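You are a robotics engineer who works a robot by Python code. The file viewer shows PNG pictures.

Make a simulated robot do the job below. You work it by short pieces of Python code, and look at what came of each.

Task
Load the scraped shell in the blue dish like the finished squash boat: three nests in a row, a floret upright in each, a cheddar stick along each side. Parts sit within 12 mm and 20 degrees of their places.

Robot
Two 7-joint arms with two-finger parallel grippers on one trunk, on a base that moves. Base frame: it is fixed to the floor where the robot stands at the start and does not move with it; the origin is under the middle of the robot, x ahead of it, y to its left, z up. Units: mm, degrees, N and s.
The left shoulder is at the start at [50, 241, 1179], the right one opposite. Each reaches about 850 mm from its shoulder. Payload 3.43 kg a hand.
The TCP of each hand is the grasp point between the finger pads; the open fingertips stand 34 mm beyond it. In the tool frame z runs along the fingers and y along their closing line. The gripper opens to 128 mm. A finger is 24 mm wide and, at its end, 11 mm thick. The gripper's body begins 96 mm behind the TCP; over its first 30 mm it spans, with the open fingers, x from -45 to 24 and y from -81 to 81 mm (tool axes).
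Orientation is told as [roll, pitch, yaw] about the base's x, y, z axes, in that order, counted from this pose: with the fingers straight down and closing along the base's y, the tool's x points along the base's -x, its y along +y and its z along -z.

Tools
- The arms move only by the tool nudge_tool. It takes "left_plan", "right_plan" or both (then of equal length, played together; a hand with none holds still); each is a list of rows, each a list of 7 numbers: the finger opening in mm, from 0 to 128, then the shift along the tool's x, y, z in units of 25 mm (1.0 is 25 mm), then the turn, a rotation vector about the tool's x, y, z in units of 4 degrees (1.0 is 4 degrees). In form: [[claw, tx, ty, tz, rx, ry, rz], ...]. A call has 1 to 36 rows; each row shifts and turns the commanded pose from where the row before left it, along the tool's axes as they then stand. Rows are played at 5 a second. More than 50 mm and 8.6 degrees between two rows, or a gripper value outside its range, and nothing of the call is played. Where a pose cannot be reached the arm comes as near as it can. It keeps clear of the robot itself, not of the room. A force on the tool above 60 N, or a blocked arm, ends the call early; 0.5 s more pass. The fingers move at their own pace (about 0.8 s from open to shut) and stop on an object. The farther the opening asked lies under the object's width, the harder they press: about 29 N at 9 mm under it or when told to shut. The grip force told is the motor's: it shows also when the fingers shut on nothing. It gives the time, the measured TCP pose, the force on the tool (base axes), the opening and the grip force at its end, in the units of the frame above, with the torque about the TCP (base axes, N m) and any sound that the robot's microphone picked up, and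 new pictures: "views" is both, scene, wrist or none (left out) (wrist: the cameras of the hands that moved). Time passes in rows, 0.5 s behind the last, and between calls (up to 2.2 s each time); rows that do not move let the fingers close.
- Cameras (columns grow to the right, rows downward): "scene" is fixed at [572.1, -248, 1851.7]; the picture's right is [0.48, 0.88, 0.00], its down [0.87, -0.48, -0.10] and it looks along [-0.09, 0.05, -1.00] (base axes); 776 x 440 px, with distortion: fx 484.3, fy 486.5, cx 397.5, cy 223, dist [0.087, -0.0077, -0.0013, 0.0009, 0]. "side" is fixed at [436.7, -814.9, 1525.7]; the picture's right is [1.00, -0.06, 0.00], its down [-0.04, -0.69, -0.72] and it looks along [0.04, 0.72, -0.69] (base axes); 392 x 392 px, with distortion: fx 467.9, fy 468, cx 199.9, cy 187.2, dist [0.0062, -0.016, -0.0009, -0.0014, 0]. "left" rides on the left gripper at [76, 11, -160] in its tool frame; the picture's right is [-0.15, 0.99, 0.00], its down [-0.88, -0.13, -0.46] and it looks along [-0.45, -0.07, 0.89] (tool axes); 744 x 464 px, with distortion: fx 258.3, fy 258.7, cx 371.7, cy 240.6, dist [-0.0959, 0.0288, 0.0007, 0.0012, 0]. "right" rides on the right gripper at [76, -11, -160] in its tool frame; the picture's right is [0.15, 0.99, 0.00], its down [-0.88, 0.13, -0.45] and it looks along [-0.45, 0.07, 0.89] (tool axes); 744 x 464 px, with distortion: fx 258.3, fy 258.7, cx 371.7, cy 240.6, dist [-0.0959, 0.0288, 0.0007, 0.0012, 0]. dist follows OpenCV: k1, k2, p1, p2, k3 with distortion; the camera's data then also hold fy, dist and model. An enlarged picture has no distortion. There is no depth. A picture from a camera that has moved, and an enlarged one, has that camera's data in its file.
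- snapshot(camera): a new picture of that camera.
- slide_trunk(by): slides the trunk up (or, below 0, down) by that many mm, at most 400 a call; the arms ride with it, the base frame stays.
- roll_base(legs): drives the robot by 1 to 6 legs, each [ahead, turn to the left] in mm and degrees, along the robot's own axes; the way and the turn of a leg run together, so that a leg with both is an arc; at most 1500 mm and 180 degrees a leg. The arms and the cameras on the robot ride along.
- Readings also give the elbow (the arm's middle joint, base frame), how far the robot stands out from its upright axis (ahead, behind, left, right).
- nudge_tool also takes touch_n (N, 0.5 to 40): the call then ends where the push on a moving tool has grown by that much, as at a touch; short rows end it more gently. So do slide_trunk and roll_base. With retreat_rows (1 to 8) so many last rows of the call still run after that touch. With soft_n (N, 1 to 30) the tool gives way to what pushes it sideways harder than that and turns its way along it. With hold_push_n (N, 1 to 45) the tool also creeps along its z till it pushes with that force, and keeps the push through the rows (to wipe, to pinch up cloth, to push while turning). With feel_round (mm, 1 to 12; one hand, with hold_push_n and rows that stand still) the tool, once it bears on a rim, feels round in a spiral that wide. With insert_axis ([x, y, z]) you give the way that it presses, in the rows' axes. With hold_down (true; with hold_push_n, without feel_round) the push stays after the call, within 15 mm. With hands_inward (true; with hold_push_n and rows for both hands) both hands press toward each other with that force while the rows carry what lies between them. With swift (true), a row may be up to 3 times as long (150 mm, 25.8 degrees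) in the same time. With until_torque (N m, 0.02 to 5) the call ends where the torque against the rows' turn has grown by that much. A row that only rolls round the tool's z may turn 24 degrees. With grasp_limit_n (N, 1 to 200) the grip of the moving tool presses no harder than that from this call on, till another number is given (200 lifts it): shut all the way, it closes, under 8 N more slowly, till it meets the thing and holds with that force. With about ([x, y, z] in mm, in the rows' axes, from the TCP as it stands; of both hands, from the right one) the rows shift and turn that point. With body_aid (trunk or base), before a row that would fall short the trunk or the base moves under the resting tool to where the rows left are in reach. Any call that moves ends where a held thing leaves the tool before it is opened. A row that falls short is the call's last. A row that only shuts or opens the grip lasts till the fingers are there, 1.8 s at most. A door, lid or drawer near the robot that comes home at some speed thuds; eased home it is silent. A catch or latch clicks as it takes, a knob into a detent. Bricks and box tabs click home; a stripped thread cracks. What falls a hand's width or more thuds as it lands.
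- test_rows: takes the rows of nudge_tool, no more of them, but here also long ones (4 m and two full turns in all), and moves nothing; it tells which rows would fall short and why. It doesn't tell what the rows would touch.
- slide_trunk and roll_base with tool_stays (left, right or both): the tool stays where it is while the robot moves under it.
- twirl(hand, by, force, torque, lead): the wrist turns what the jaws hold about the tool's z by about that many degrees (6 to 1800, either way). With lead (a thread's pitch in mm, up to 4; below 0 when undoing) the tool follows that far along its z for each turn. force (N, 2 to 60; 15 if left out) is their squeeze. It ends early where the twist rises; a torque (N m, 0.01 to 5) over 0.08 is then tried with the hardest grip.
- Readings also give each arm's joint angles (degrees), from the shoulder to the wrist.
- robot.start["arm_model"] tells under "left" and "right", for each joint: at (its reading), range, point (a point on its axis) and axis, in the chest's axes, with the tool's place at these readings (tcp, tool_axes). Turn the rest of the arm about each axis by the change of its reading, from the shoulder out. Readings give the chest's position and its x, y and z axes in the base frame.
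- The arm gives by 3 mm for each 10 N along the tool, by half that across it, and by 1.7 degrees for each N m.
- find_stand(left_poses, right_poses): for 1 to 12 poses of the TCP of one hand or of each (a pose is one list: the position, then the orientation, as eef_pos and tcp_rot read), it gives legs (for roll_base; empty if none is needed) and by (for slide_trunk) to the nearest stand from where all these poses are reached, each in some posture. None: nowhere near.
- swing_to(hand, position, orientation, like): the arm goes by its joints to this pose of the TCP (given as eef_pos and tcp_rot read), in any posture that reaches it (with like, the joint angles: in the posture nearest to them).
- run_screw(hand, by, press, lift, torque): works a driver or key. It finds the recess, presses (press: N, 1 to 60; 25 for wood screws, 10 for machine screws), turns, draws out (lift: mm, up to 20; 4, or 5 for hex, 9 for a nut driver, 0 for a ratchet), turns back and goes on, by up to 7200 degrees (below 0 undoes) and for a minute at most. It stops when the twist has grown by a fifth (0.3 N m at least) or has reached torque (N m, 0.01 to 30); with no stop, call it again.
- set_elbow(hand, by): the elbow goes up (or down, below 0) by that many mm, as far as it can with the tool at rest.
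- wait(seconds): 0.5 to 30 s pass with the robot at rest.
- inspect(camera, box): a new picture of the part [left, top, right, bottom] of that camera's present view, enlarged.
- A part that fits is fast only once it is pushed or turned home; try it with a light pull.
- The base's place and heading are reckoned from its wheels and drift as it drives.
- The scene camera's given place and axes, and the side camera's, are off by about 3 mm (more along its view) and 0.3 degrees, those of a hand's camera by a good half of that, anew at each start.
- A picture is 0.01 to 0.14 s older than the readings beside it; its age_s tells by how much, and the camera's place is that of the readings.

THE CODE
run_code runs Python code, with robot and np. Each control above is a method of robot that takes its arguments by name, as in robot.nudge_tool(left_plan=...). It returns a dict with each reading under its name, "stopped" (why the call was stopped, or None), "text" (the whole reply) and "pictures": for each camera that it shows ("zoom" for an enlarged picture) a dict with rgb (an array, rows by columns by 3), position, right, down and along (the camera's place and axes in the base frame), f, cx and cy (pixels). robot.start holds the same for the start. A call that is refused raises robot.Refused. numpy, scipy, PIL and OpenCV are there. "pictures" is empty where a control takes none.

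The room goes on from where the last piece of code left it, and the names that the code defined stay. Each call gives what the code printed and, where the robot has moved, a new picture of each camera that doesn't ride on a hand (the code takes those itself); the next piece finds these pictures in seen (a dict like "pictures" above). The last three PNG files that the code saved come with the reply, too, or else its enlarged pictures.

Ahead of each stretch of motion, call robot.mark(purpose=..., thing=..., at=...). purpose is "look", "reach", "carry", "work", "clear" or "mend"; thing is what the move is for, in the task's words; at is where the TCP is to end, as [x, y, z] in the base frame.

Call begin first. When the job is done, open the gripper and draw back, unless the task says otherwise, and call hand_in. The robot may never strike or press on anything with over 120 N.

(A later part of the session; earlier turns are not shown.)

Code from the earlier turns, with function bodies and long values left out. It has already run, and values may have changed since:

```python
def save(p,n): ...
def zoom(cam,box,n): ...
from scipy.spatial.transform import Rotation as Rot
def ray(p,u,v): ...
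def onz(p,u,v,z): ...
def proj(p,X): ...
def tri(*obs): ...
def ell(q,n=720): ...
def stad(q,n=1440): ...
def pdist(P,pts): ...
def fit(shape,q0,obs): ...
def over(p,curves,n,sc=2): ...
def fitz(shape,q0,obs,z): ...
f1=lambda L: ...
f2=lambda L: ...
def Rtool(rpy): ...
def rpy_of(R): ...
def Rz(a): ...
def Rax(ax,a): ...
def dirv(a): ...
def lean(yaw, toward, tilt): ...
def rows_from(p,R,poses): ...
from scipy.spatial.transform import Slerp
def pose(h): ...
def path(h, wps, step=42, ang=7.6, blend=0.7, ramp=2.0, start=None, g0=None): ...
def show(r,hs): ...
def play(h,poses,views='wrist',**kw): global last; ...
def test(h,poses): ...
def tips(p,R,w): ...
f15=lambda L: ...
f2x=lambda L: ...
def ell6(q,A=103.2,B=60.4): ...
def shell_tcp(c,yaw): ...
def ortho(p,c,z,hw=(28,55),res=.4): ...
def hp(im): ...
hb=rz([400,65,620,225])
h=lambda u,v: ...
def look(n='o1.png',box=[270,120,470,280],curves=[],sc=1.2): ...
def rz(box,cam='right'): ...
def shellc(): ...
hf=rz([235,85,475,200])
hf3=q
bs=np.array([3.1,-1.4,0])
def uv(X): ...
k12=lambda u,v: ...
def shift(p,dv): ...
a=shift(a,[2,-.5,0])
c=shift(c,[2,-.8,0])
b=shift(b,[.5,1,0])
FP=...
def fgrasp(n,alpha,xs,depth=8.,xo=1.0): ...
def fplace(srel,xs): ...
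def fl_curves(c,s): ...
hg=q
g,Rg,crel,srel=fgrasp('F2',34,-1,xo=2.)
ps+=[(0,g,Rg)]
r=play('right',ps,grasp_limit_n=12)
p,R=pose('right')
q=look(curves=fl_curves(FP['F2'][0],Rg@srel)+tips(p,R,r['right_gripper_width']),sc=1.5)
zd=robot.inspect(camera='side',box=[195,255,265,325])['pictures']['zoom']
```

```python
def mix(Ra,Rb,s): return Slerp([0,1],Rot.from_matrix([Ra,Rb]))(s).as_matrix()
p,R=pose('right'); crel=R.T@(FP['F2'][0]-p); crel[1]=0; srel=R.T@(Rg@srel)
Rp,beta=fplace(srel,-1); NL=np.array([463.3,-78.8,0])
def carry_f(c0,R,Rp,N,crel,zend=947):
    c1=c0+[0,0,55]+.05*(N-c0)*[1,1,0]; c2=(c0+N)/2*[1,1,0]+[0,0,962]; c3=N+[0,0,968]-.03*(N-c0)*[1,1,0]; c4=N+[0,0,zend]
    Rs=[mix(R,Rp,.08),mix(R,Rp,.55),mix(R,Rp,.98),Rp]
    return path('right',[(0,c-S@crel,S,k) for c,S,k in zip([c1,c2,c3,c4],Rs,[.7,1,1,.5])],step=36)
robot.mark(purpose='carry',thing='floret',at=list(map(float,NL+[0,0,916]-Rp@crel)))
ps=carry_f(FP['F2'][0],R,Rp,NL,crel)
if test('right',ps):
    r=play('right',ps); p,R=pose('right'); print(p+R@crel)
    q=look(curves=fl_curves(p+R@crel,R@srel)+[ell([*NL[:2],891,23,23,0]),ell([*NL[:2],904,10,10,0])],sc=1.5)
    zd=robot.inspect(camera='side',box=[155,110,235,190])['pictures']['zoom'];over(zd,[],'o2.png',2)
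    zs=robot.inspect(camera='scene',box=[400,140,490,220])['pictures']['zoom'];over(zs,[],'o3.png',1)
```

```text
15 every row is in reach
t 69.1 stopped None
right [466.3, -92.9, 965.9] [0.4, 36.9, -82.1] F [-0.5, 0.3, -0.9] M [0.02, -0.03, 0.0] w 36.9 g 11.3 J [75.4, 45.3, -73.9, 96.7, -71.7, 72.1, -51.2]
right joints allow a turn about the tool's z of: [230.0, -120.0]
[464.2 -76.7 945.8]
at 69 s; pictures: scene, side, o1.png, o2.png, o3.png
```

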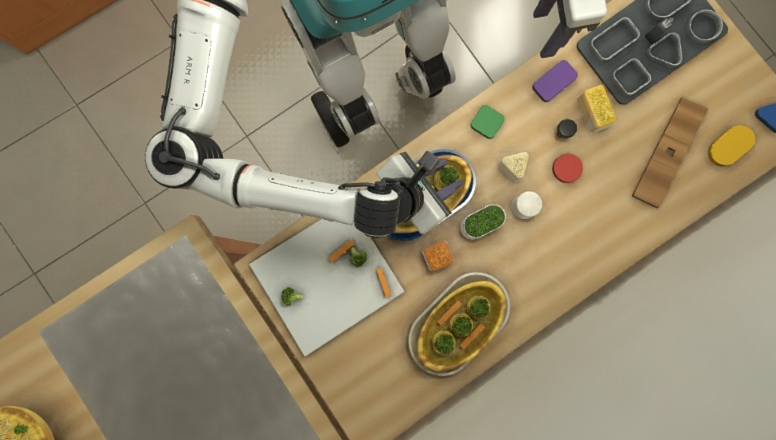

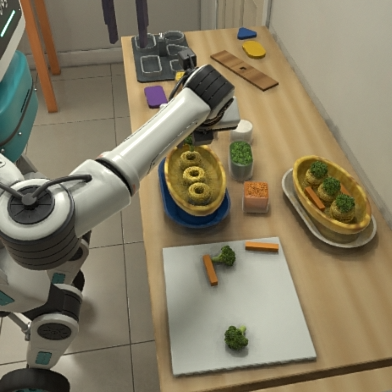

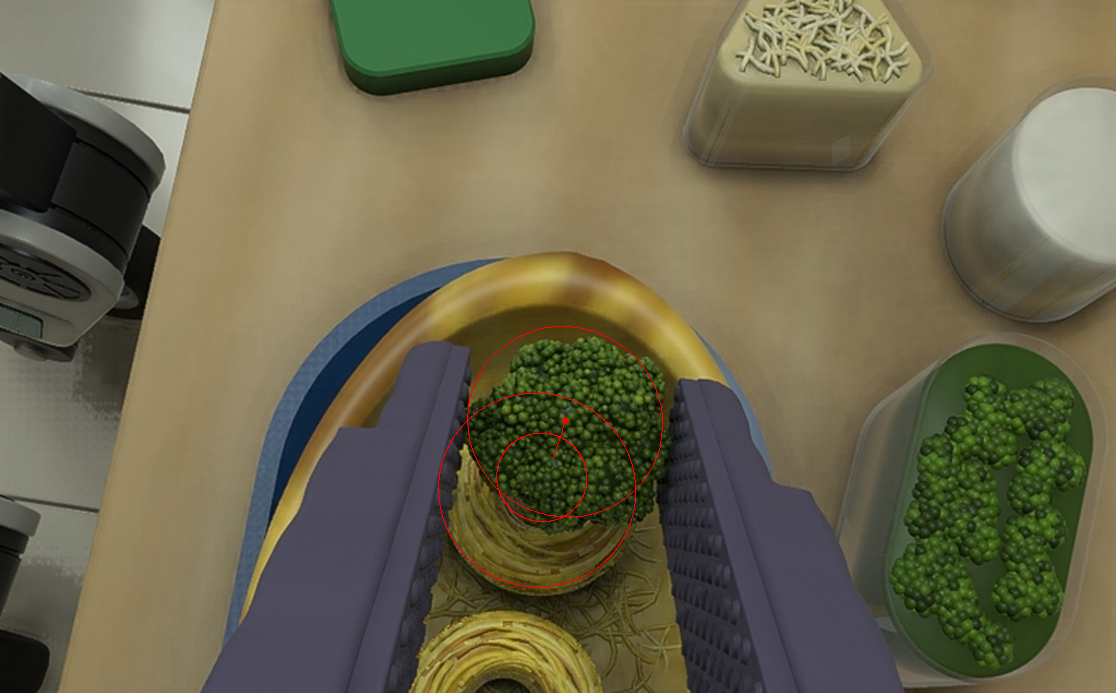

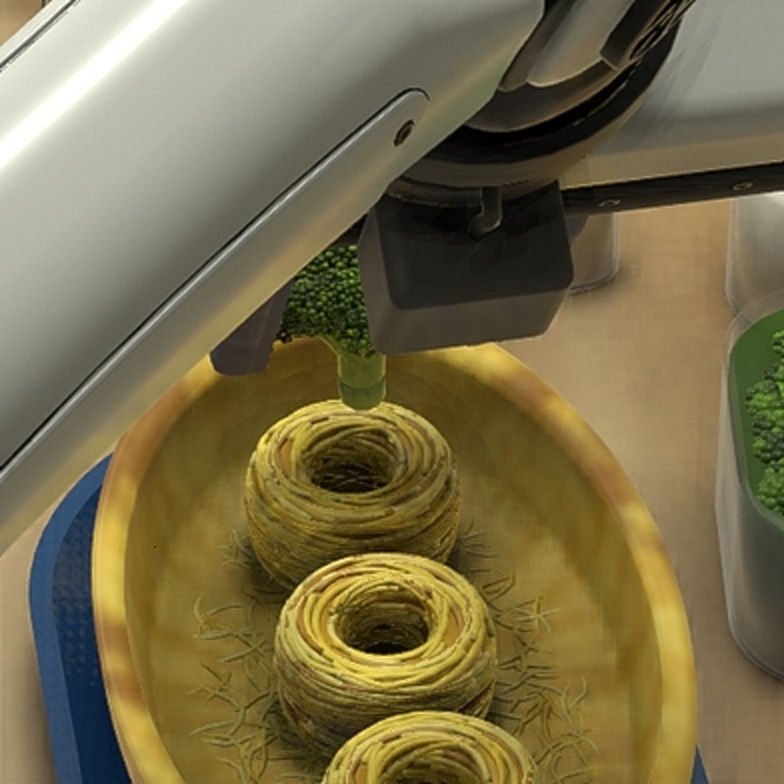

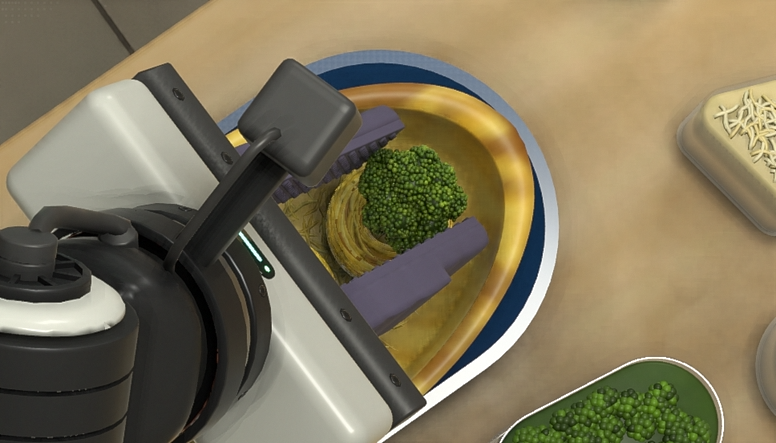

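```python
s2x=lambda u,v:f2x([(u,v)])[0]
print('hole top',onz(zd,*s2x(352,452),903.5),'nest',onz(zd,*s2x(353,497),891))
for z in (914,916,918): print('tip',onz(zd,*s2x(362,397),z))
print('crown scene',onz(zs,412,197,946)+bs,'crown hand',onz(q,*h(570,433),946), 'tri',tri((shift(zs,bs),412,197),(q,*h(570,433))))
print('model tip px',(proj(zd,p+R@(crel+30*srel))+.5)*2-.5)
```

```text
hole top [463.1 -79.  903.5] nest [463.2 -78.9 891. ]
tip [465.6 -73.8 914. ]
tip [465.5 -76.2 916. ]
tip [465.4 -78.6 918. ]
crown scene [465.4 -78.1 946. ] crown hand [465.6 -78.9 946. ] tri (array([465.5, -78.3, 945.3]), [0.4, 0.4])
model tip px [[357.  399.2]]
at 69 s; pictures: none, as the robot has not moved
```

```python
def lower(dxy,dz,n=8,touch=2.5,g=0):
    p,R=pose('right'); dv=np.array([dxy[0],dxy[1],dz])
    ps=[(g,p+dv*np.array([min(1,3*s),min(1,3*s),s]),R) for s in np.linspace(0,1,n+1)[1:]]
    return play('right',ps,touch_n=touch)
r=lower((-2.6,-1.2),-32); p,R=pose('right'); print(p+R@crel)
q=look(curves=fl_curves(p+R@crel,R@srel)+[ell([*NL[:2],891,23,23,0])],sc=1.2)
zd=robot.inspect(camera='side',box=[155,120,235,200])['pictures']['zoom'];over(zd,[],'o2.png',2)
```

```text
t 71.6 stopped stopped in row 8 (right hand): the force on the tool changed by as much as was asked; the commanded pose now lies on the row's line, as far along as the tool got
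right [463.4, -95.3, 936.9] [0.4, 36.8, -82.1] F [-0.5, -0.3, 0.1] M [0.01, -0.02, -0.01] w 36.9 g 11.9 J [72.2, 45.6, -74.9, 96.7, -73.5, 69.5, -53.1]
right joints allow a turn about the tool's z of: [230.0, -120.0] | stopped in row 8 (right hand): the force on the tool changed by as much as was asked; the commanded pose now lies on the row's line, as far along as the tool got
[461.3 -79.1 916.8]
at 72 s; pictures: scene, side, o1.png, o2.png
```

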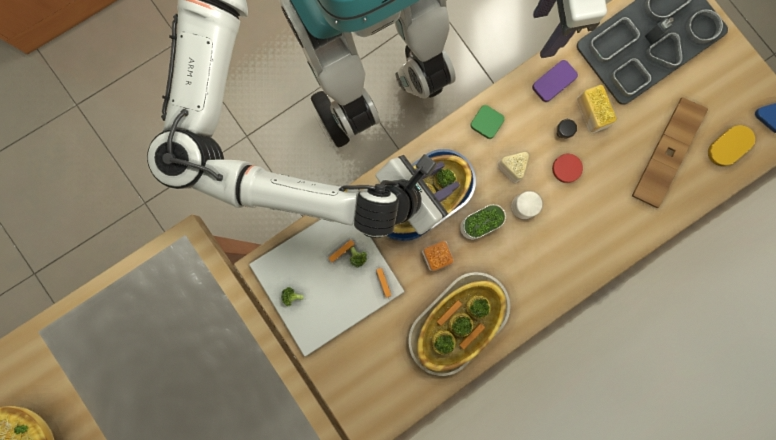

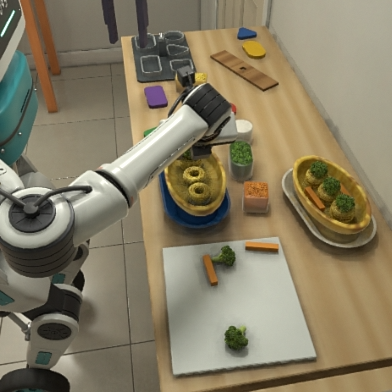

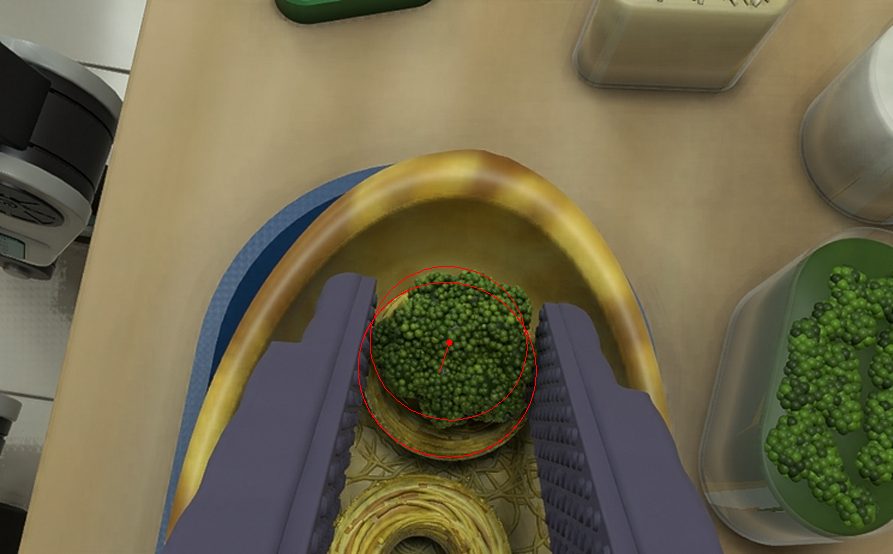

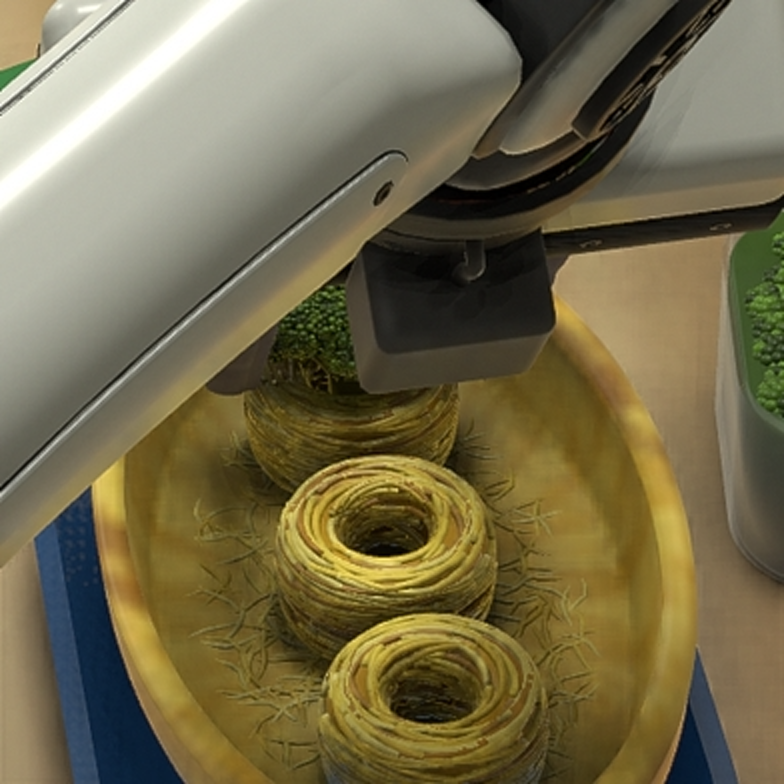

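```python
def release_f(w=47):
    p,R=pose('right'); p2=p-22*R[:,2]+[0,0,24]
    robot.mark(purpose='clear',thing='floret',at=list(map(float,p2)))
    ps=[(w,p,R),(w,p,R)]+path('right',[(w+3,p2,R)],start=(p,R),g0=w,step=24,ramp=1.5)
    return play('right',ps,views='none')
release_f()
g,Rg,crel,srel=fgrasp('F1',28,-1,xo=2.)
robot.mark(purpose='reach',thing='floret',at=list(map(float,g)))
p,R=pose('right')
ps=path('right',[(54,(p+g)/2*[1,1,0]+[0,0,992],mix(R,Rg,.45)),(54,g-50*Rg[:,2]+[0,12,26],mix(R,Rg,.92)),(54,g-38*Rg[:,2],Rg,.6)])
if test('right',ps+[(50,g,Rg)]):
    r=play('right',ps); p,R=pose('right'); print(g-38*Rg[:,2])
    q=look(curves=fl_curves(FP['F1'][0],Rg@srel)+tips(p,R,r['right_gripper_width']),sc=1.5)
    zs=robot.inspect(camera='scene',box=[360,140,490,250])['pictures']['zoom'];over(zs,[],'o3.png',1)
```

```text
t 73.7 stopped None
right [465.6, -109.1, 979.5] [0.4, 36.9, -82.1] F [-0.3, 0.3, -0.3] M [-0.03, -0.02, -0.02] w 49.7 g 0.0 J [75.9, 47.2, -72.4, 97.2, -70.4, 74.2, -51.9]
right joints allow a turn about the tool's z of: [230.0, -120.0]
19 every row is in reach
t 77.8 stopped None
right [545.3, -308.0, 918.0] [0.0, -28.1, -177.9] F [0.4, -0.6, 0.1] M [0.0, 0.02, -0.02] w 53.8 g 0.1 J [85.3, 10.9, -91.4, 10.2, -90.0, 113.1, -2.9]
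right joints allow a turn about the tool's z of: [170.0, -170.0]
[ 546.3 -306.   921.2]
at 78 s; pictures: scene, side, o1.png, o3.png
```

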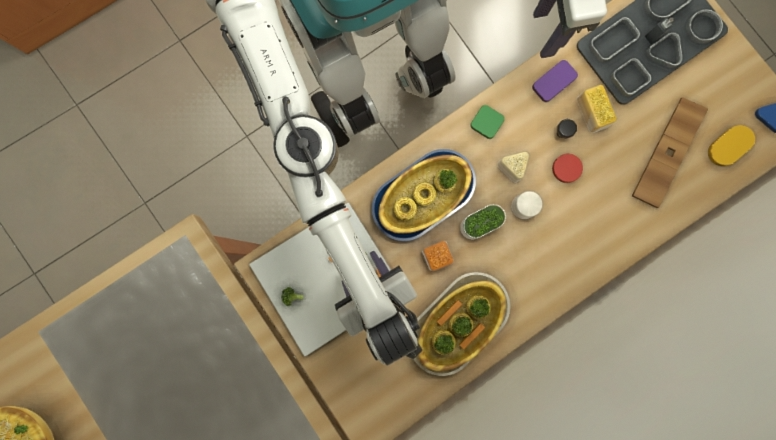

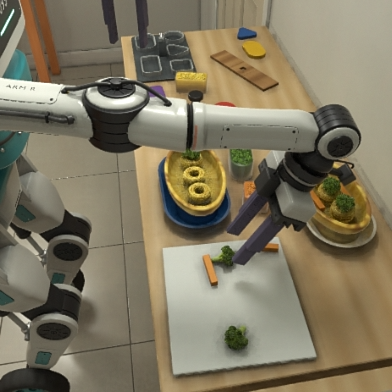

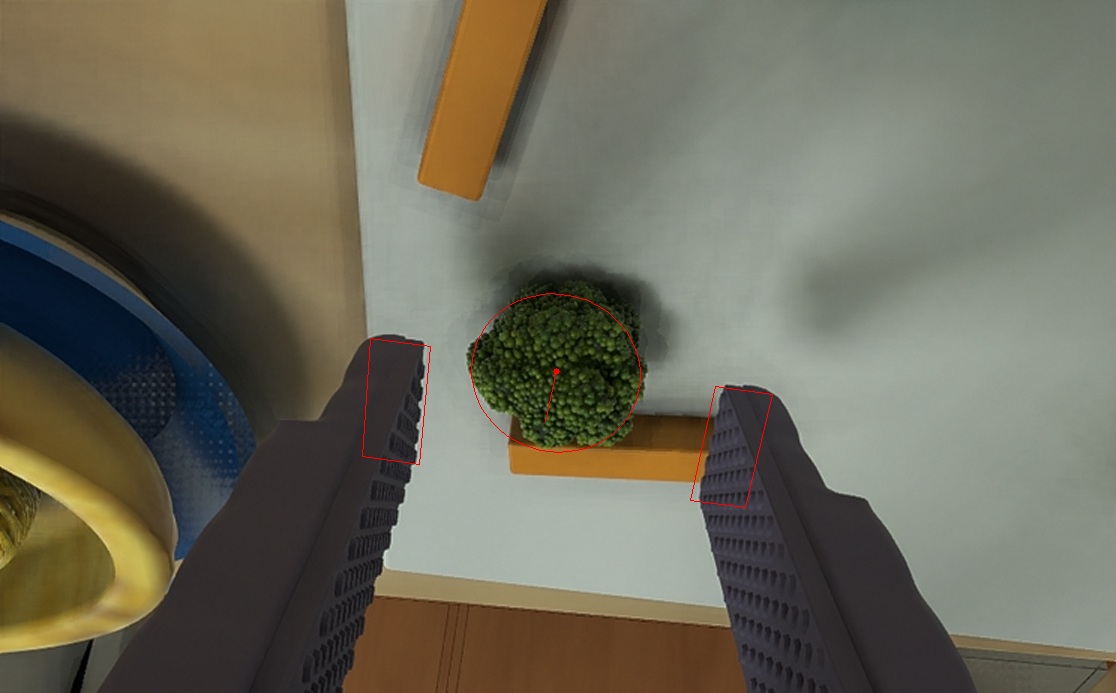

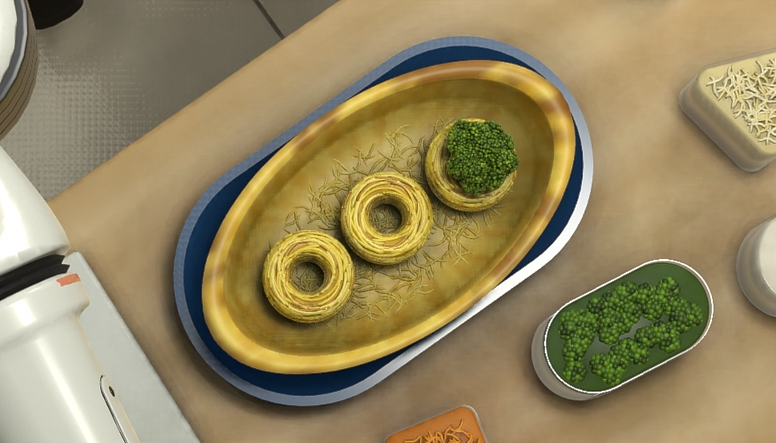

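```python
FP['F1']=(np.array([518.6,-307.0,863.0]),182.,20.)
g,Rg,crel,srel=fgrasp('F1',28,-1,xo=2.)
ps=path('right',[(52,g,Rg)],step=20); ps+=[(0,g,Rg)]
r=play('right',ps,grasp_limit_n=12); p,R=pose('right'); print(g, R.T@(FP['F1'][0]-p))
q=look(curves=fl_curves(FP['F1'][0],Rg@srel)+tips(p,R,r['right_gripper_width']),sc=1.5)
zd=robot.inspect(camera='side',box=[195,220,265,290])['pictures']['zoom'];over(zd,[],'o2.png',2)
zd2=robot.inspect(camera='side',box=[160,135,230,215])['pictures']['zoom'];over(zd2,[],'o3.png',2)
```

```text
t 80.2 stopped None
right [528.0, -304.6, 888.5] [0.0, -27.7, -178.3] F [-0.2, -0.1, 0.2] M [-0.01, 0.02, 0.02] w 36.7 g 9.7 J [84.1, 21.8, -96.0, 32.6, -81.5, 108.3, 9.4]
right joints allow a turn about the tool's z of: [160.0, -180.0]
[ 529.  -306.6  886.9] [ 3.5  2.1 27. ]
at 80 s; pictures: scene, side, o1.png, o2.png, o3.png
```

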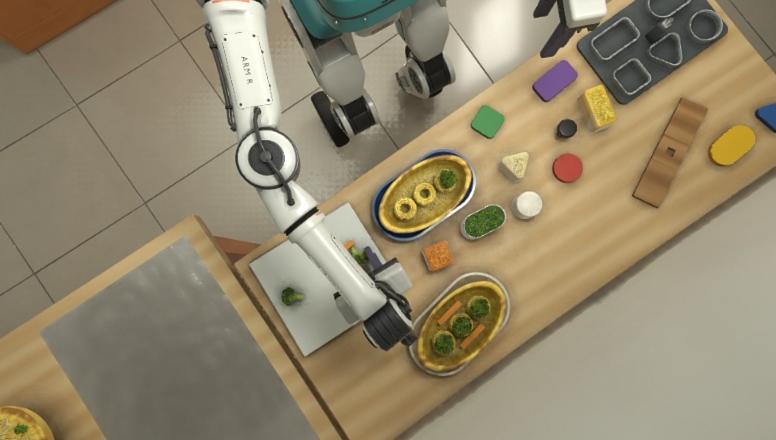

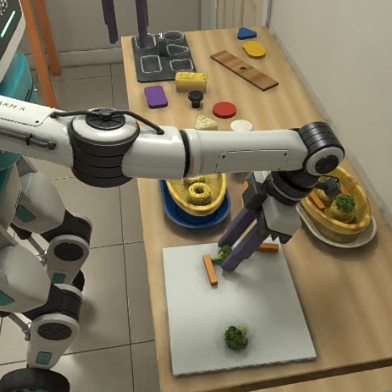

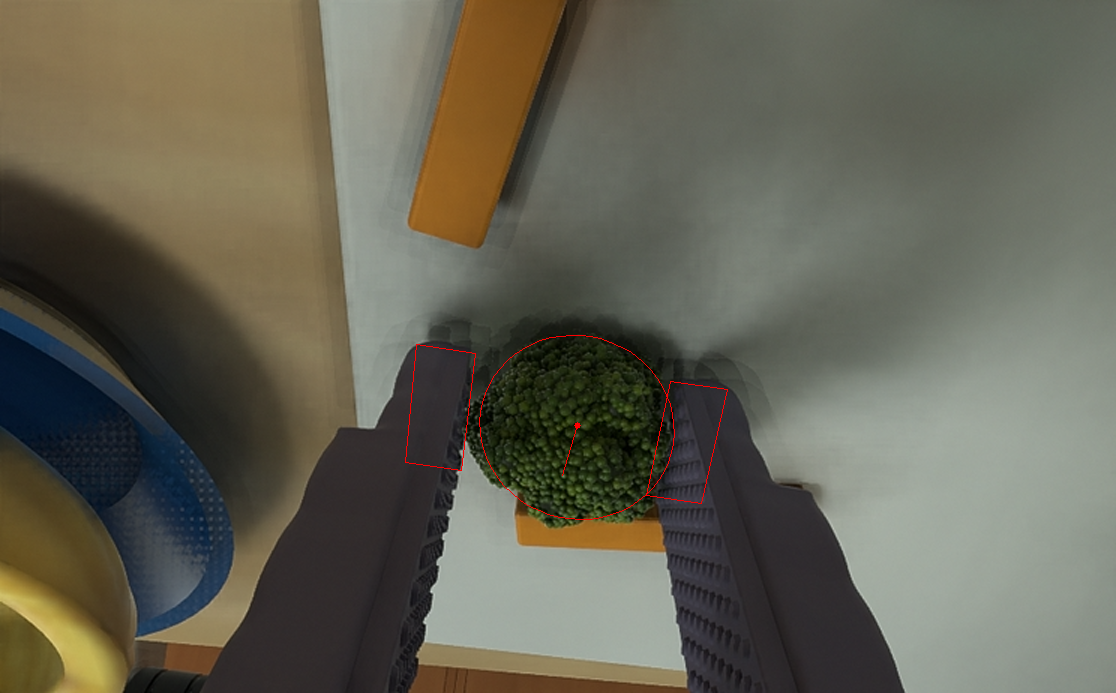

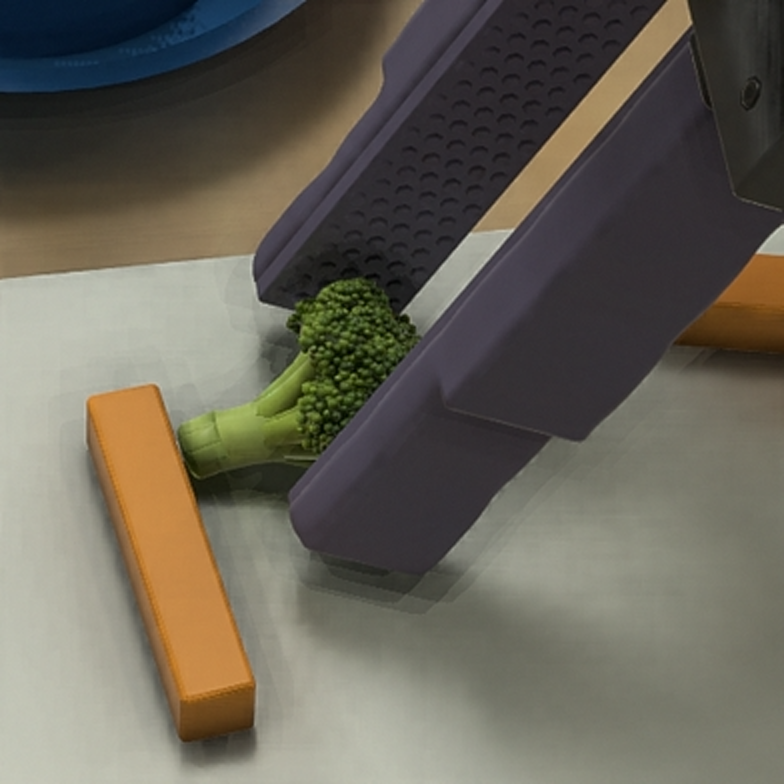

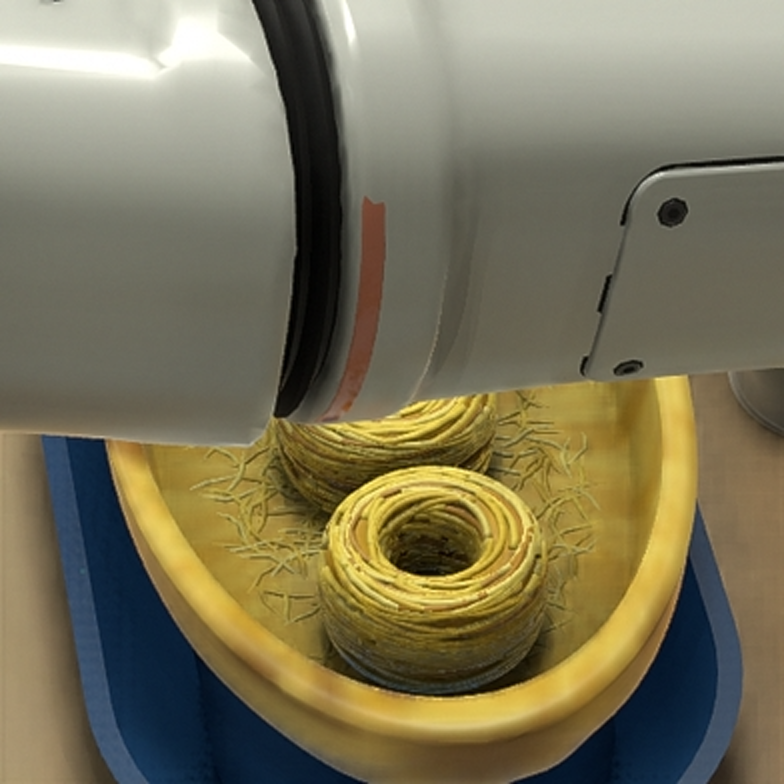

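```python
p,R=pose('right'); crel=R.T@(FP['F1'][0]-p); crel[1]=0.6; crel[0]-=.7; srel=R.T@(Rg@srel)
Rp,beta=fplace(srel,-1); NM=np.array([467.4,-128.8,0]); print(beta,crel)
c0=p+R@crel
cs=[c0+[3,0,22],c0+[0,8,62],(c0+NM)/2*[1,1,0]+[0,0,962],NM+[2,-6,968],NM+[0,0,947]]
Rs=[R,mix(R,Rp,.1),mix(R,Rp,.55),mix(R,Rp,.98),Rp]
ps=path('right',[(0,c_-S@crel,S,k) for c_,S,k in zip(cs,Rs,[.5,.8,1,1,.5])],step=36)
robot.mark(purpose='carry',thing='floret',at=list(map(float,NM+[0,0,916]-Rp@crel)))
def fl_look():
    global q,zd,zs
    p,R=pose('right'); print('crown',p+R@crel)
    q=look(curves=fl_curves(p+R@crel,R@srel),sc=1.5)
    zd=robot.inspect(camera='side',box=[155,125,235,205])['pictures']['zoom'];over(zd,[[p+R@(crel+30*srel)]],'o2.png',2)
    zs=robot.inspect(camera='scene',box=[380,155,470,235])['pictures']['zoom'];over(zs,[],'o3.png',1)
if test('right',ps):
    r=play('right',ps); fl_look()
```

```text
42.299747575417236 [ 2.8  0.6 27. ]
20 every row is in reach
t 84.5 stopped None
right [471.4, -149.1, 966.4] [-0.3, 42.4, -82.5] F [-0.1, -0.5, 0.5] M [0.05, -0.01, 0.0] w 36.7 g 10.2 J [70.6, 52.3, -69.2, 92.9, -64.2, 74.8, -63.0]
right joints allow a turn about the tool's z of: [270.0, -110.0]
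crown [ 469.2 -129.   948.3]
at 85 s; pictures: scene, side, o1.png, o2.png, o3.png
```

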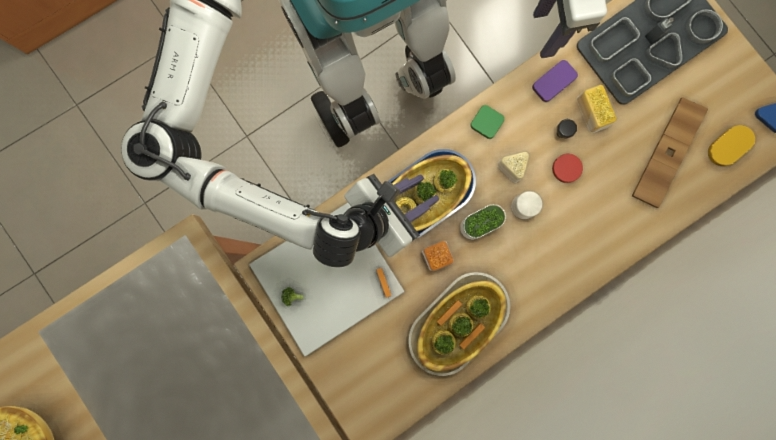

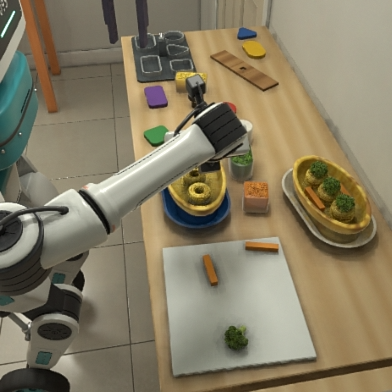

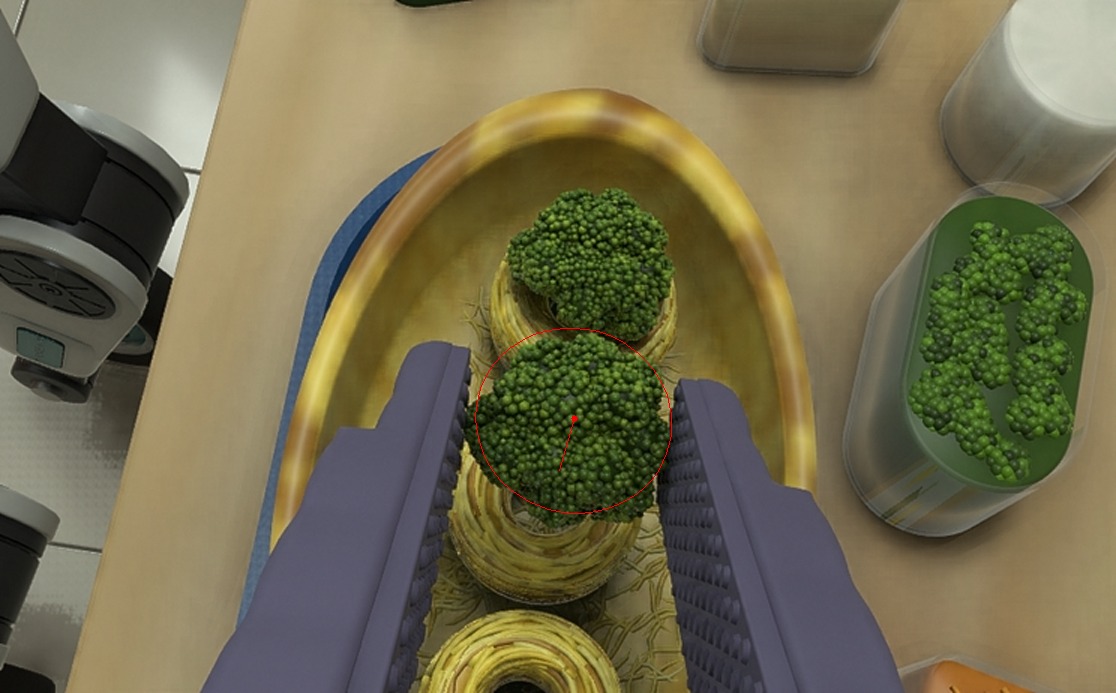

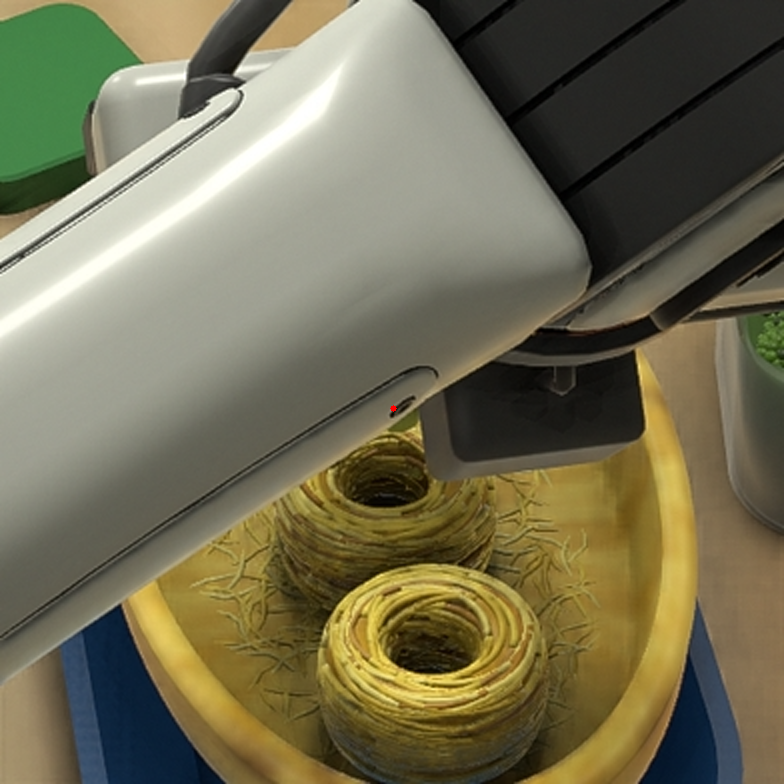

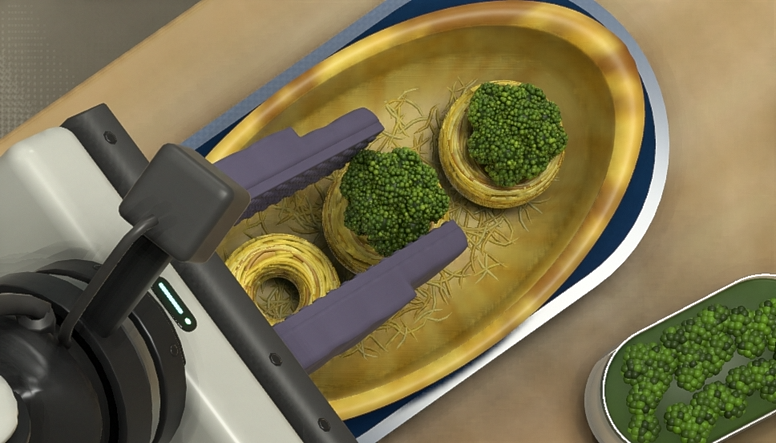

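```python
print('hole',onz(zd,*s2x(385,464),903.5),'tip',onz(zd,*s2x(402,418),918.3),'crown',tri((shift(zs,bs),394,199),(q,*h(571,430))))
r=lower((-2.8,1.6),-34); fl_look()
```

```text
hole [ 467.5 -128.9  903.5] tip [ 470.8 -131.8  918.3] crown (array([ 469.5, -130.5,  945.7]), [0.4, 0.4])
t 86.8 stopped stopped in row 8 (right hand): the force on the tool changed by as much as was asked; the commanded pose now lies on the row's line, as far along as the tool got
right [467.9, -147.9, 935.4] [-0.3, 42.4, -82.6] F [-0.7, 1.0, 1.3] M [0.0, -0.03, 0.02] w 36.7 g 9.9 J [67.9, 52.4, -71.3, 92.8, -65.3, 71.3, -65.5]
right joints allow a turn about the tool's z of: [270.0, -110.0] | stopped in row 8 (right hand): the force on the tool changed by as much as was asked; the commanded pose now lies on the row's line, as far along as the tool got
crown [ 465.7 -127.8  917.3]
at 87 s; pictures: scene, side, o1.png, o2.png, o3.png
```

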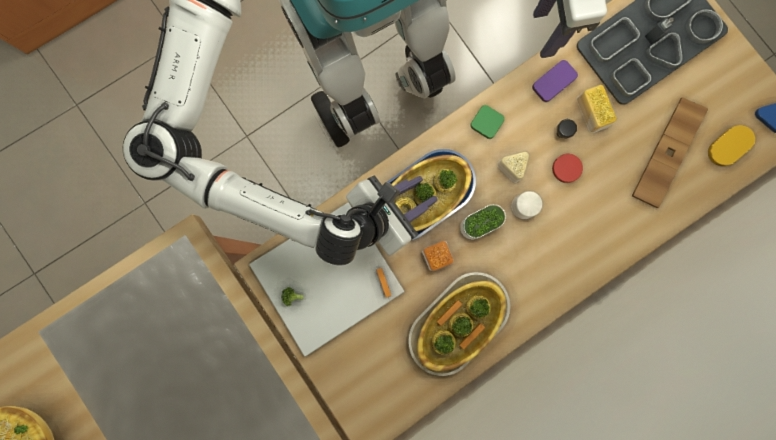

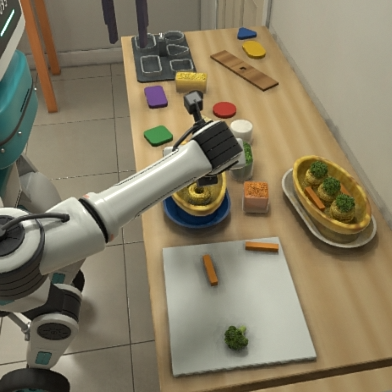

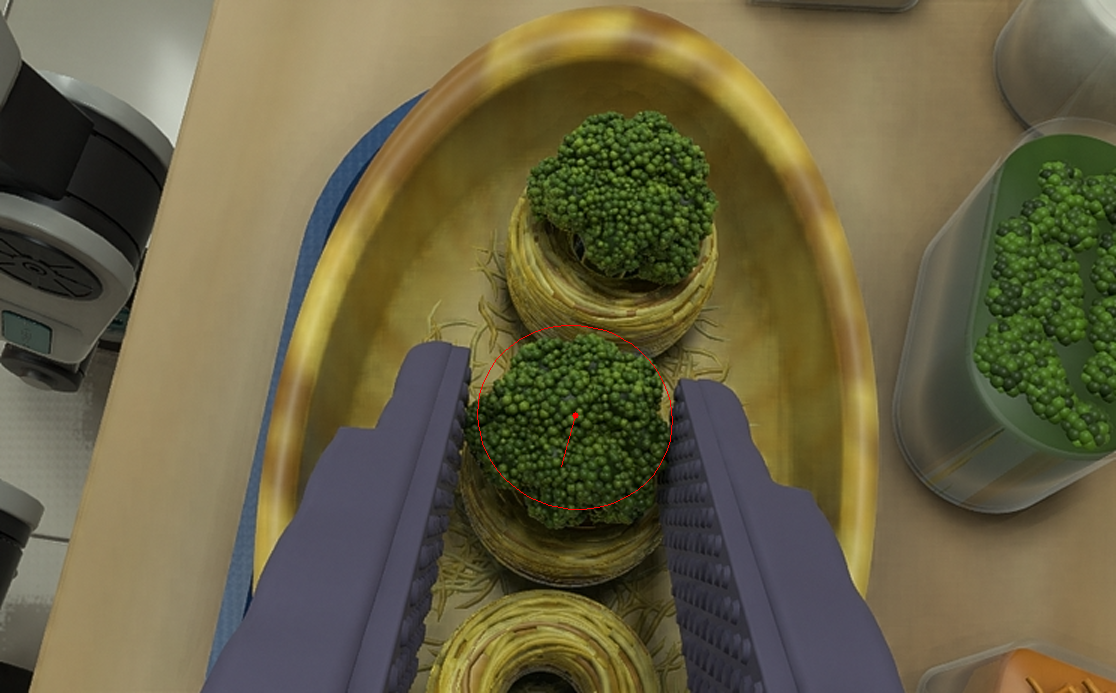

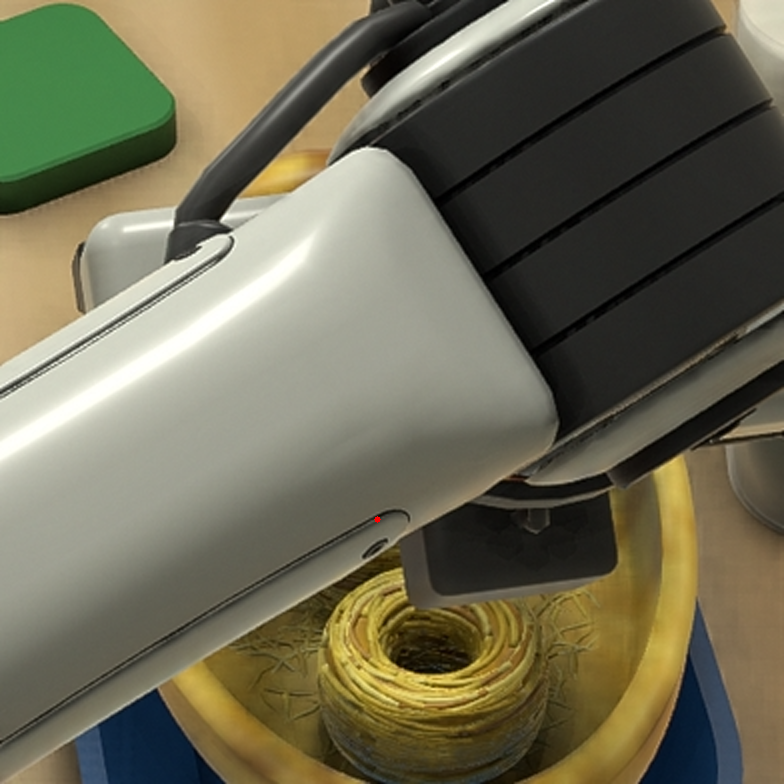

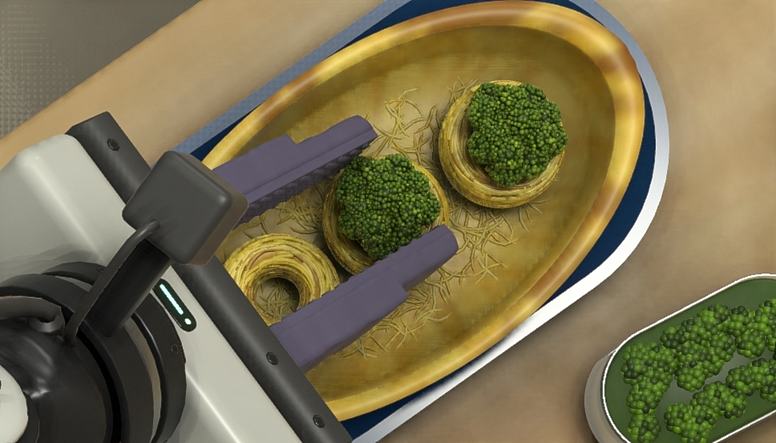

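```python
print('other table corner',tri((robot.start['pictures']['scene'],196,216),(robot.start['pictures']['right'],266,139),(robot.start['pictures']['left'],117,182)))
release_f()
g,Rg,crel,srel=fgrasp('F3',40,1,xo=2.)
robot.mark(purpose='reach',thing='floret',at=list(map(float,g)))
p,R=pose('right')
ps=path('right',[(54,p+[3,-50,8],mix(R,Rg,.15)),(54,g-50*Rg[:,2]+[0,20,34],mix(R,Rg,.95)),(54,g-38*Rg[:,2],Rg,.6)])
print(g,'low corner',min((g+Rg@[x,0,34])[2] for x in(12,-12)))
ok=test('right',ps+[(50,g,Rg)])
```

```text
other table corner (array([ 264.8, -569.4,  800.9]), [4.8, 4.3, 2.8])
t 88.8 stopped None
right [471.9, -162.5, 975.0] [-0.2, 42.2, -82.6] F [0.0, -0.8, 0.0] M [-0.03, 0.01, -0.01] w 49.9 g 0.0 J [71.4, 54.0, -69.0, 92.7, -63.0, 76.2, -63.9]
right joints allow a turn about the tool's z of: [270.0, -110.0]
[ 503.4 -478.   887.7] low corner 853.9437683581828
13 every row is in reach
at 89 s; pictures: scene, side
```

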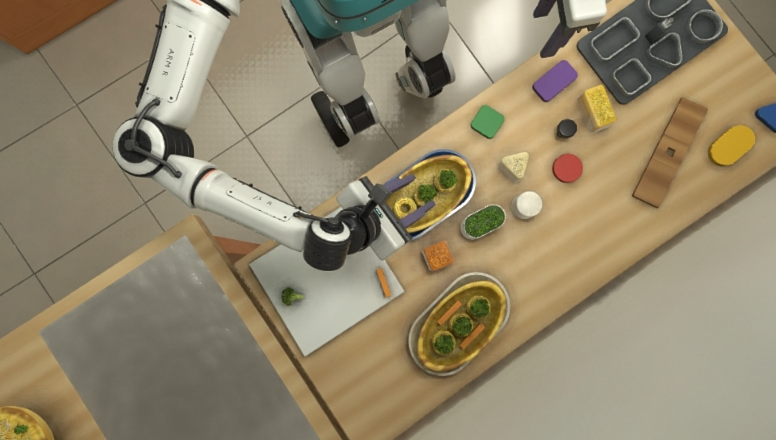

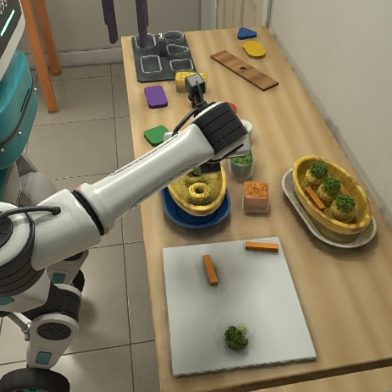

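```python
r=play('right',ps); p,R=pose('right'); print(g-38*Rg[:,2])
q=look(curves=fl_curves(FP['F3'][0],Rg@srel)+tips(p,R,r['right_gripper_width']),sc=1.5)
zs=robot.inspect(camera='scene',box=[380,145,480,240])['pictures']['zoom'];over(zs,[],'o3.png',1.3)
zd=robot.inspect(camera='side',box=[160,135,230,215])['pictures']['zoom'];over(zd,[],'o2.png',2)
```

```text
t 91.6 stopped None
right [491.3, -498.3, 916.8] [0.1, 40.4, -125.6] F [0.1, -0.1, -0.4] M [0.02, 0.0, -0.01] w 53.4 g 0.1 J [56.1, 79.9, -64.1, 69.5, -52.9, 67.5, -77.1]
right joints allow a turn about the tool's z of: [250.0, -90.0]
[ 489.  -497.7  916.8]
at 92 s; pictures: scene, side, o1.png, o3.png, o2.png
```

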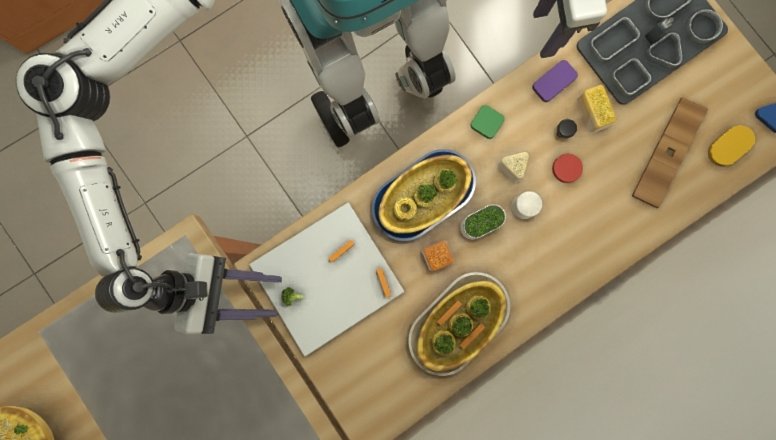

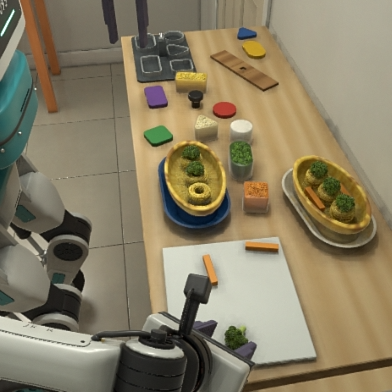

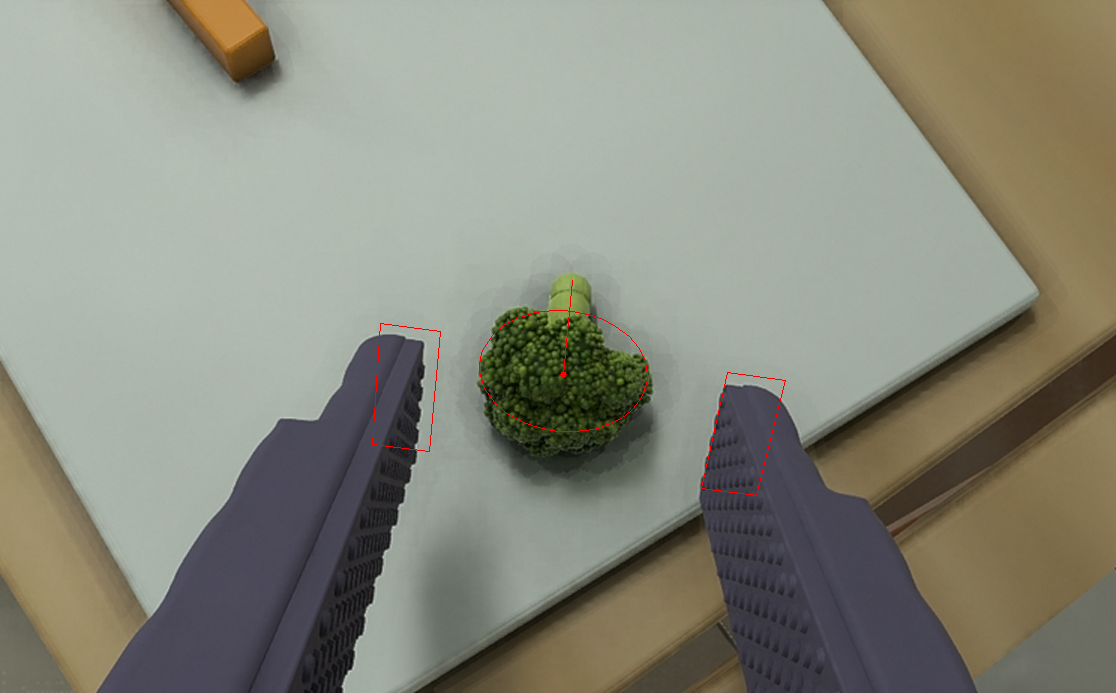

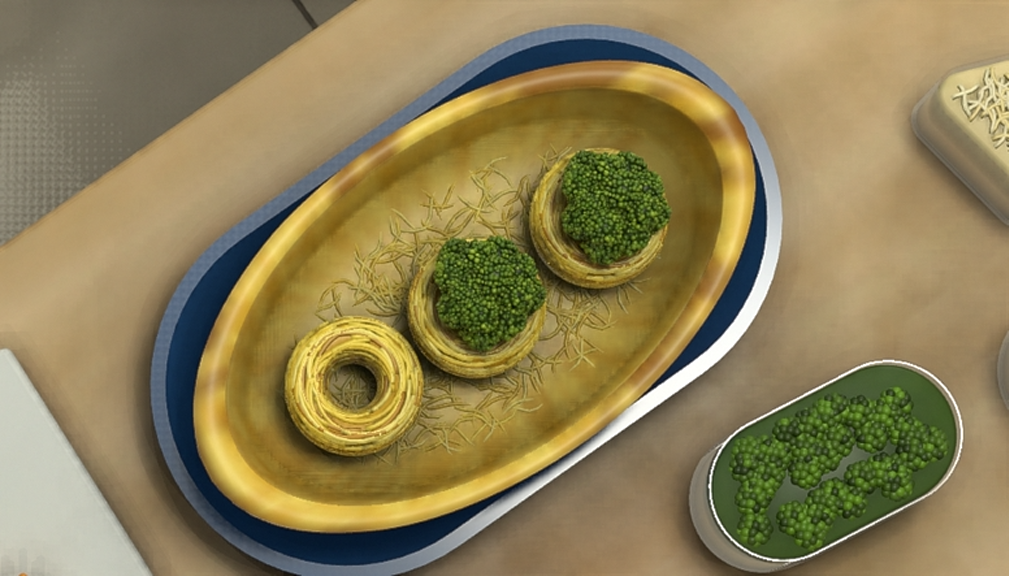

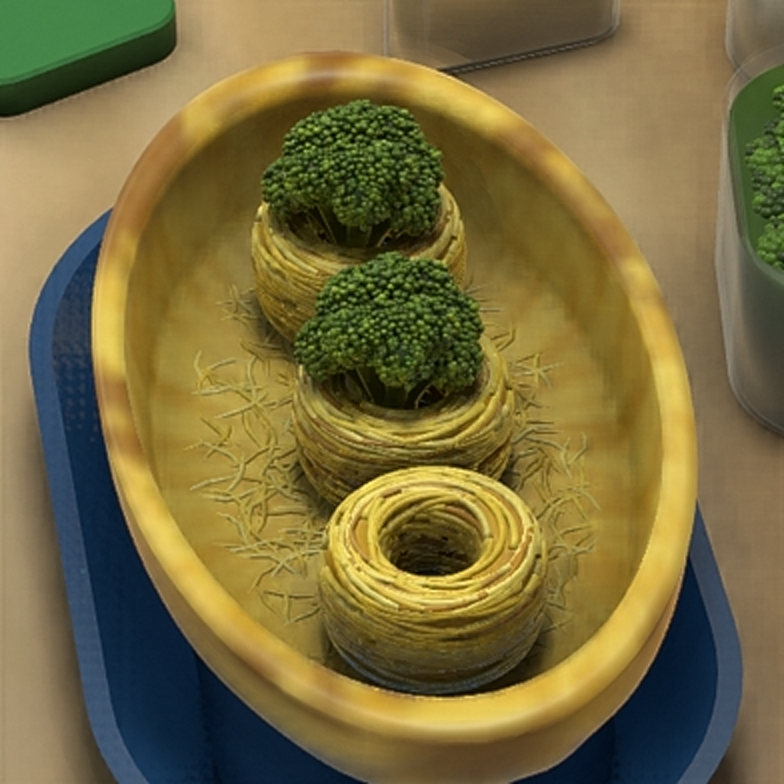

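```python
k13=lambda u,v:((u+.5)/1.3-.5,(v+.5)/1.3-.5)
zsb=shift(zs,bs)
for n,ns,cs_,cd in [('left',(600,218),(614,206),(353,168)),('mid',(477,308),(488,292),(389,322))]:
    Nn=onz(zsb,*k13(*ns),891); Cc,e=tri((zsb,*k13(*cs_)),(zd,*s2x(*cd))); print(n,Nn,uv(Nn),Cc,e,Cc-Nn)
NR=onz(zsb,*k13(355,386),891); print('right',NR,uv(NR),onz(zd,*s2x(434,535),903.5))
print('F3 crown',onz(q,*h(565,381),866))
```

```text
left [464.7 -79.3 891. ] [50.   3.4] [464.7 -77.  912.2] [1.2, 1.2] [-0.   2.3 21.2]
mid [ 471.6 -129.4  891. ] [-0.6  3.6] [ 469.8 -126.3  912.6] [1.3, 1.3] [-1.8  3.1 21.6]
right [ 475.1 -177.   891. ] [-48.2   0.7] [ 474.4 -178.3  903.5]
F3 crown [ 512.1 -467.1  866. ]
at 92 s; pictures: none, as the robot has not moved
```

```python
FP['F3']=(np.array([512.2,-466.4,865.5]),54.,23.)
g,Rg,crel,srel=fgrasp('F3',40,1,xo=1.5)
ps=path('right',[(52,g,Rg)],step=20); ps+=[(0,g,Rg)]
r=play('right',ps,grasp_limit_n=12); p,R=pose('right'); print(g, R.T@(FP['F3'][0]-p))
q=look(curves=fl_curves(FP['F3'][0],Rg@srel)+tips(p,R,r['right_gripper_width']),sc=1.5)
zd=robot.inspect(camera='side',box=[200,300,275,375])['pictures']['zoom'];over(zd,[],'o2.png',2)
```

```text
t 93.9 stopped None
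right [500.2, -479.7, 884.5] [-0.6, 39.8, -126.3] F [0.9, 0.2, -0.8] M [0.0, 0.03, -0.02] w 37.1 g 11.6 J [58.1, 77.0, -70.7, 69.4, -52.2, 62.4, -77.1]
right joints allow a turn about the tool's z of: [250.0, -90.0]
[ 503.1 -479.   886.4] [ 1.5  2.1 26. ]
at 94 s; pictures: scene, side, o1.png, o2.png
```

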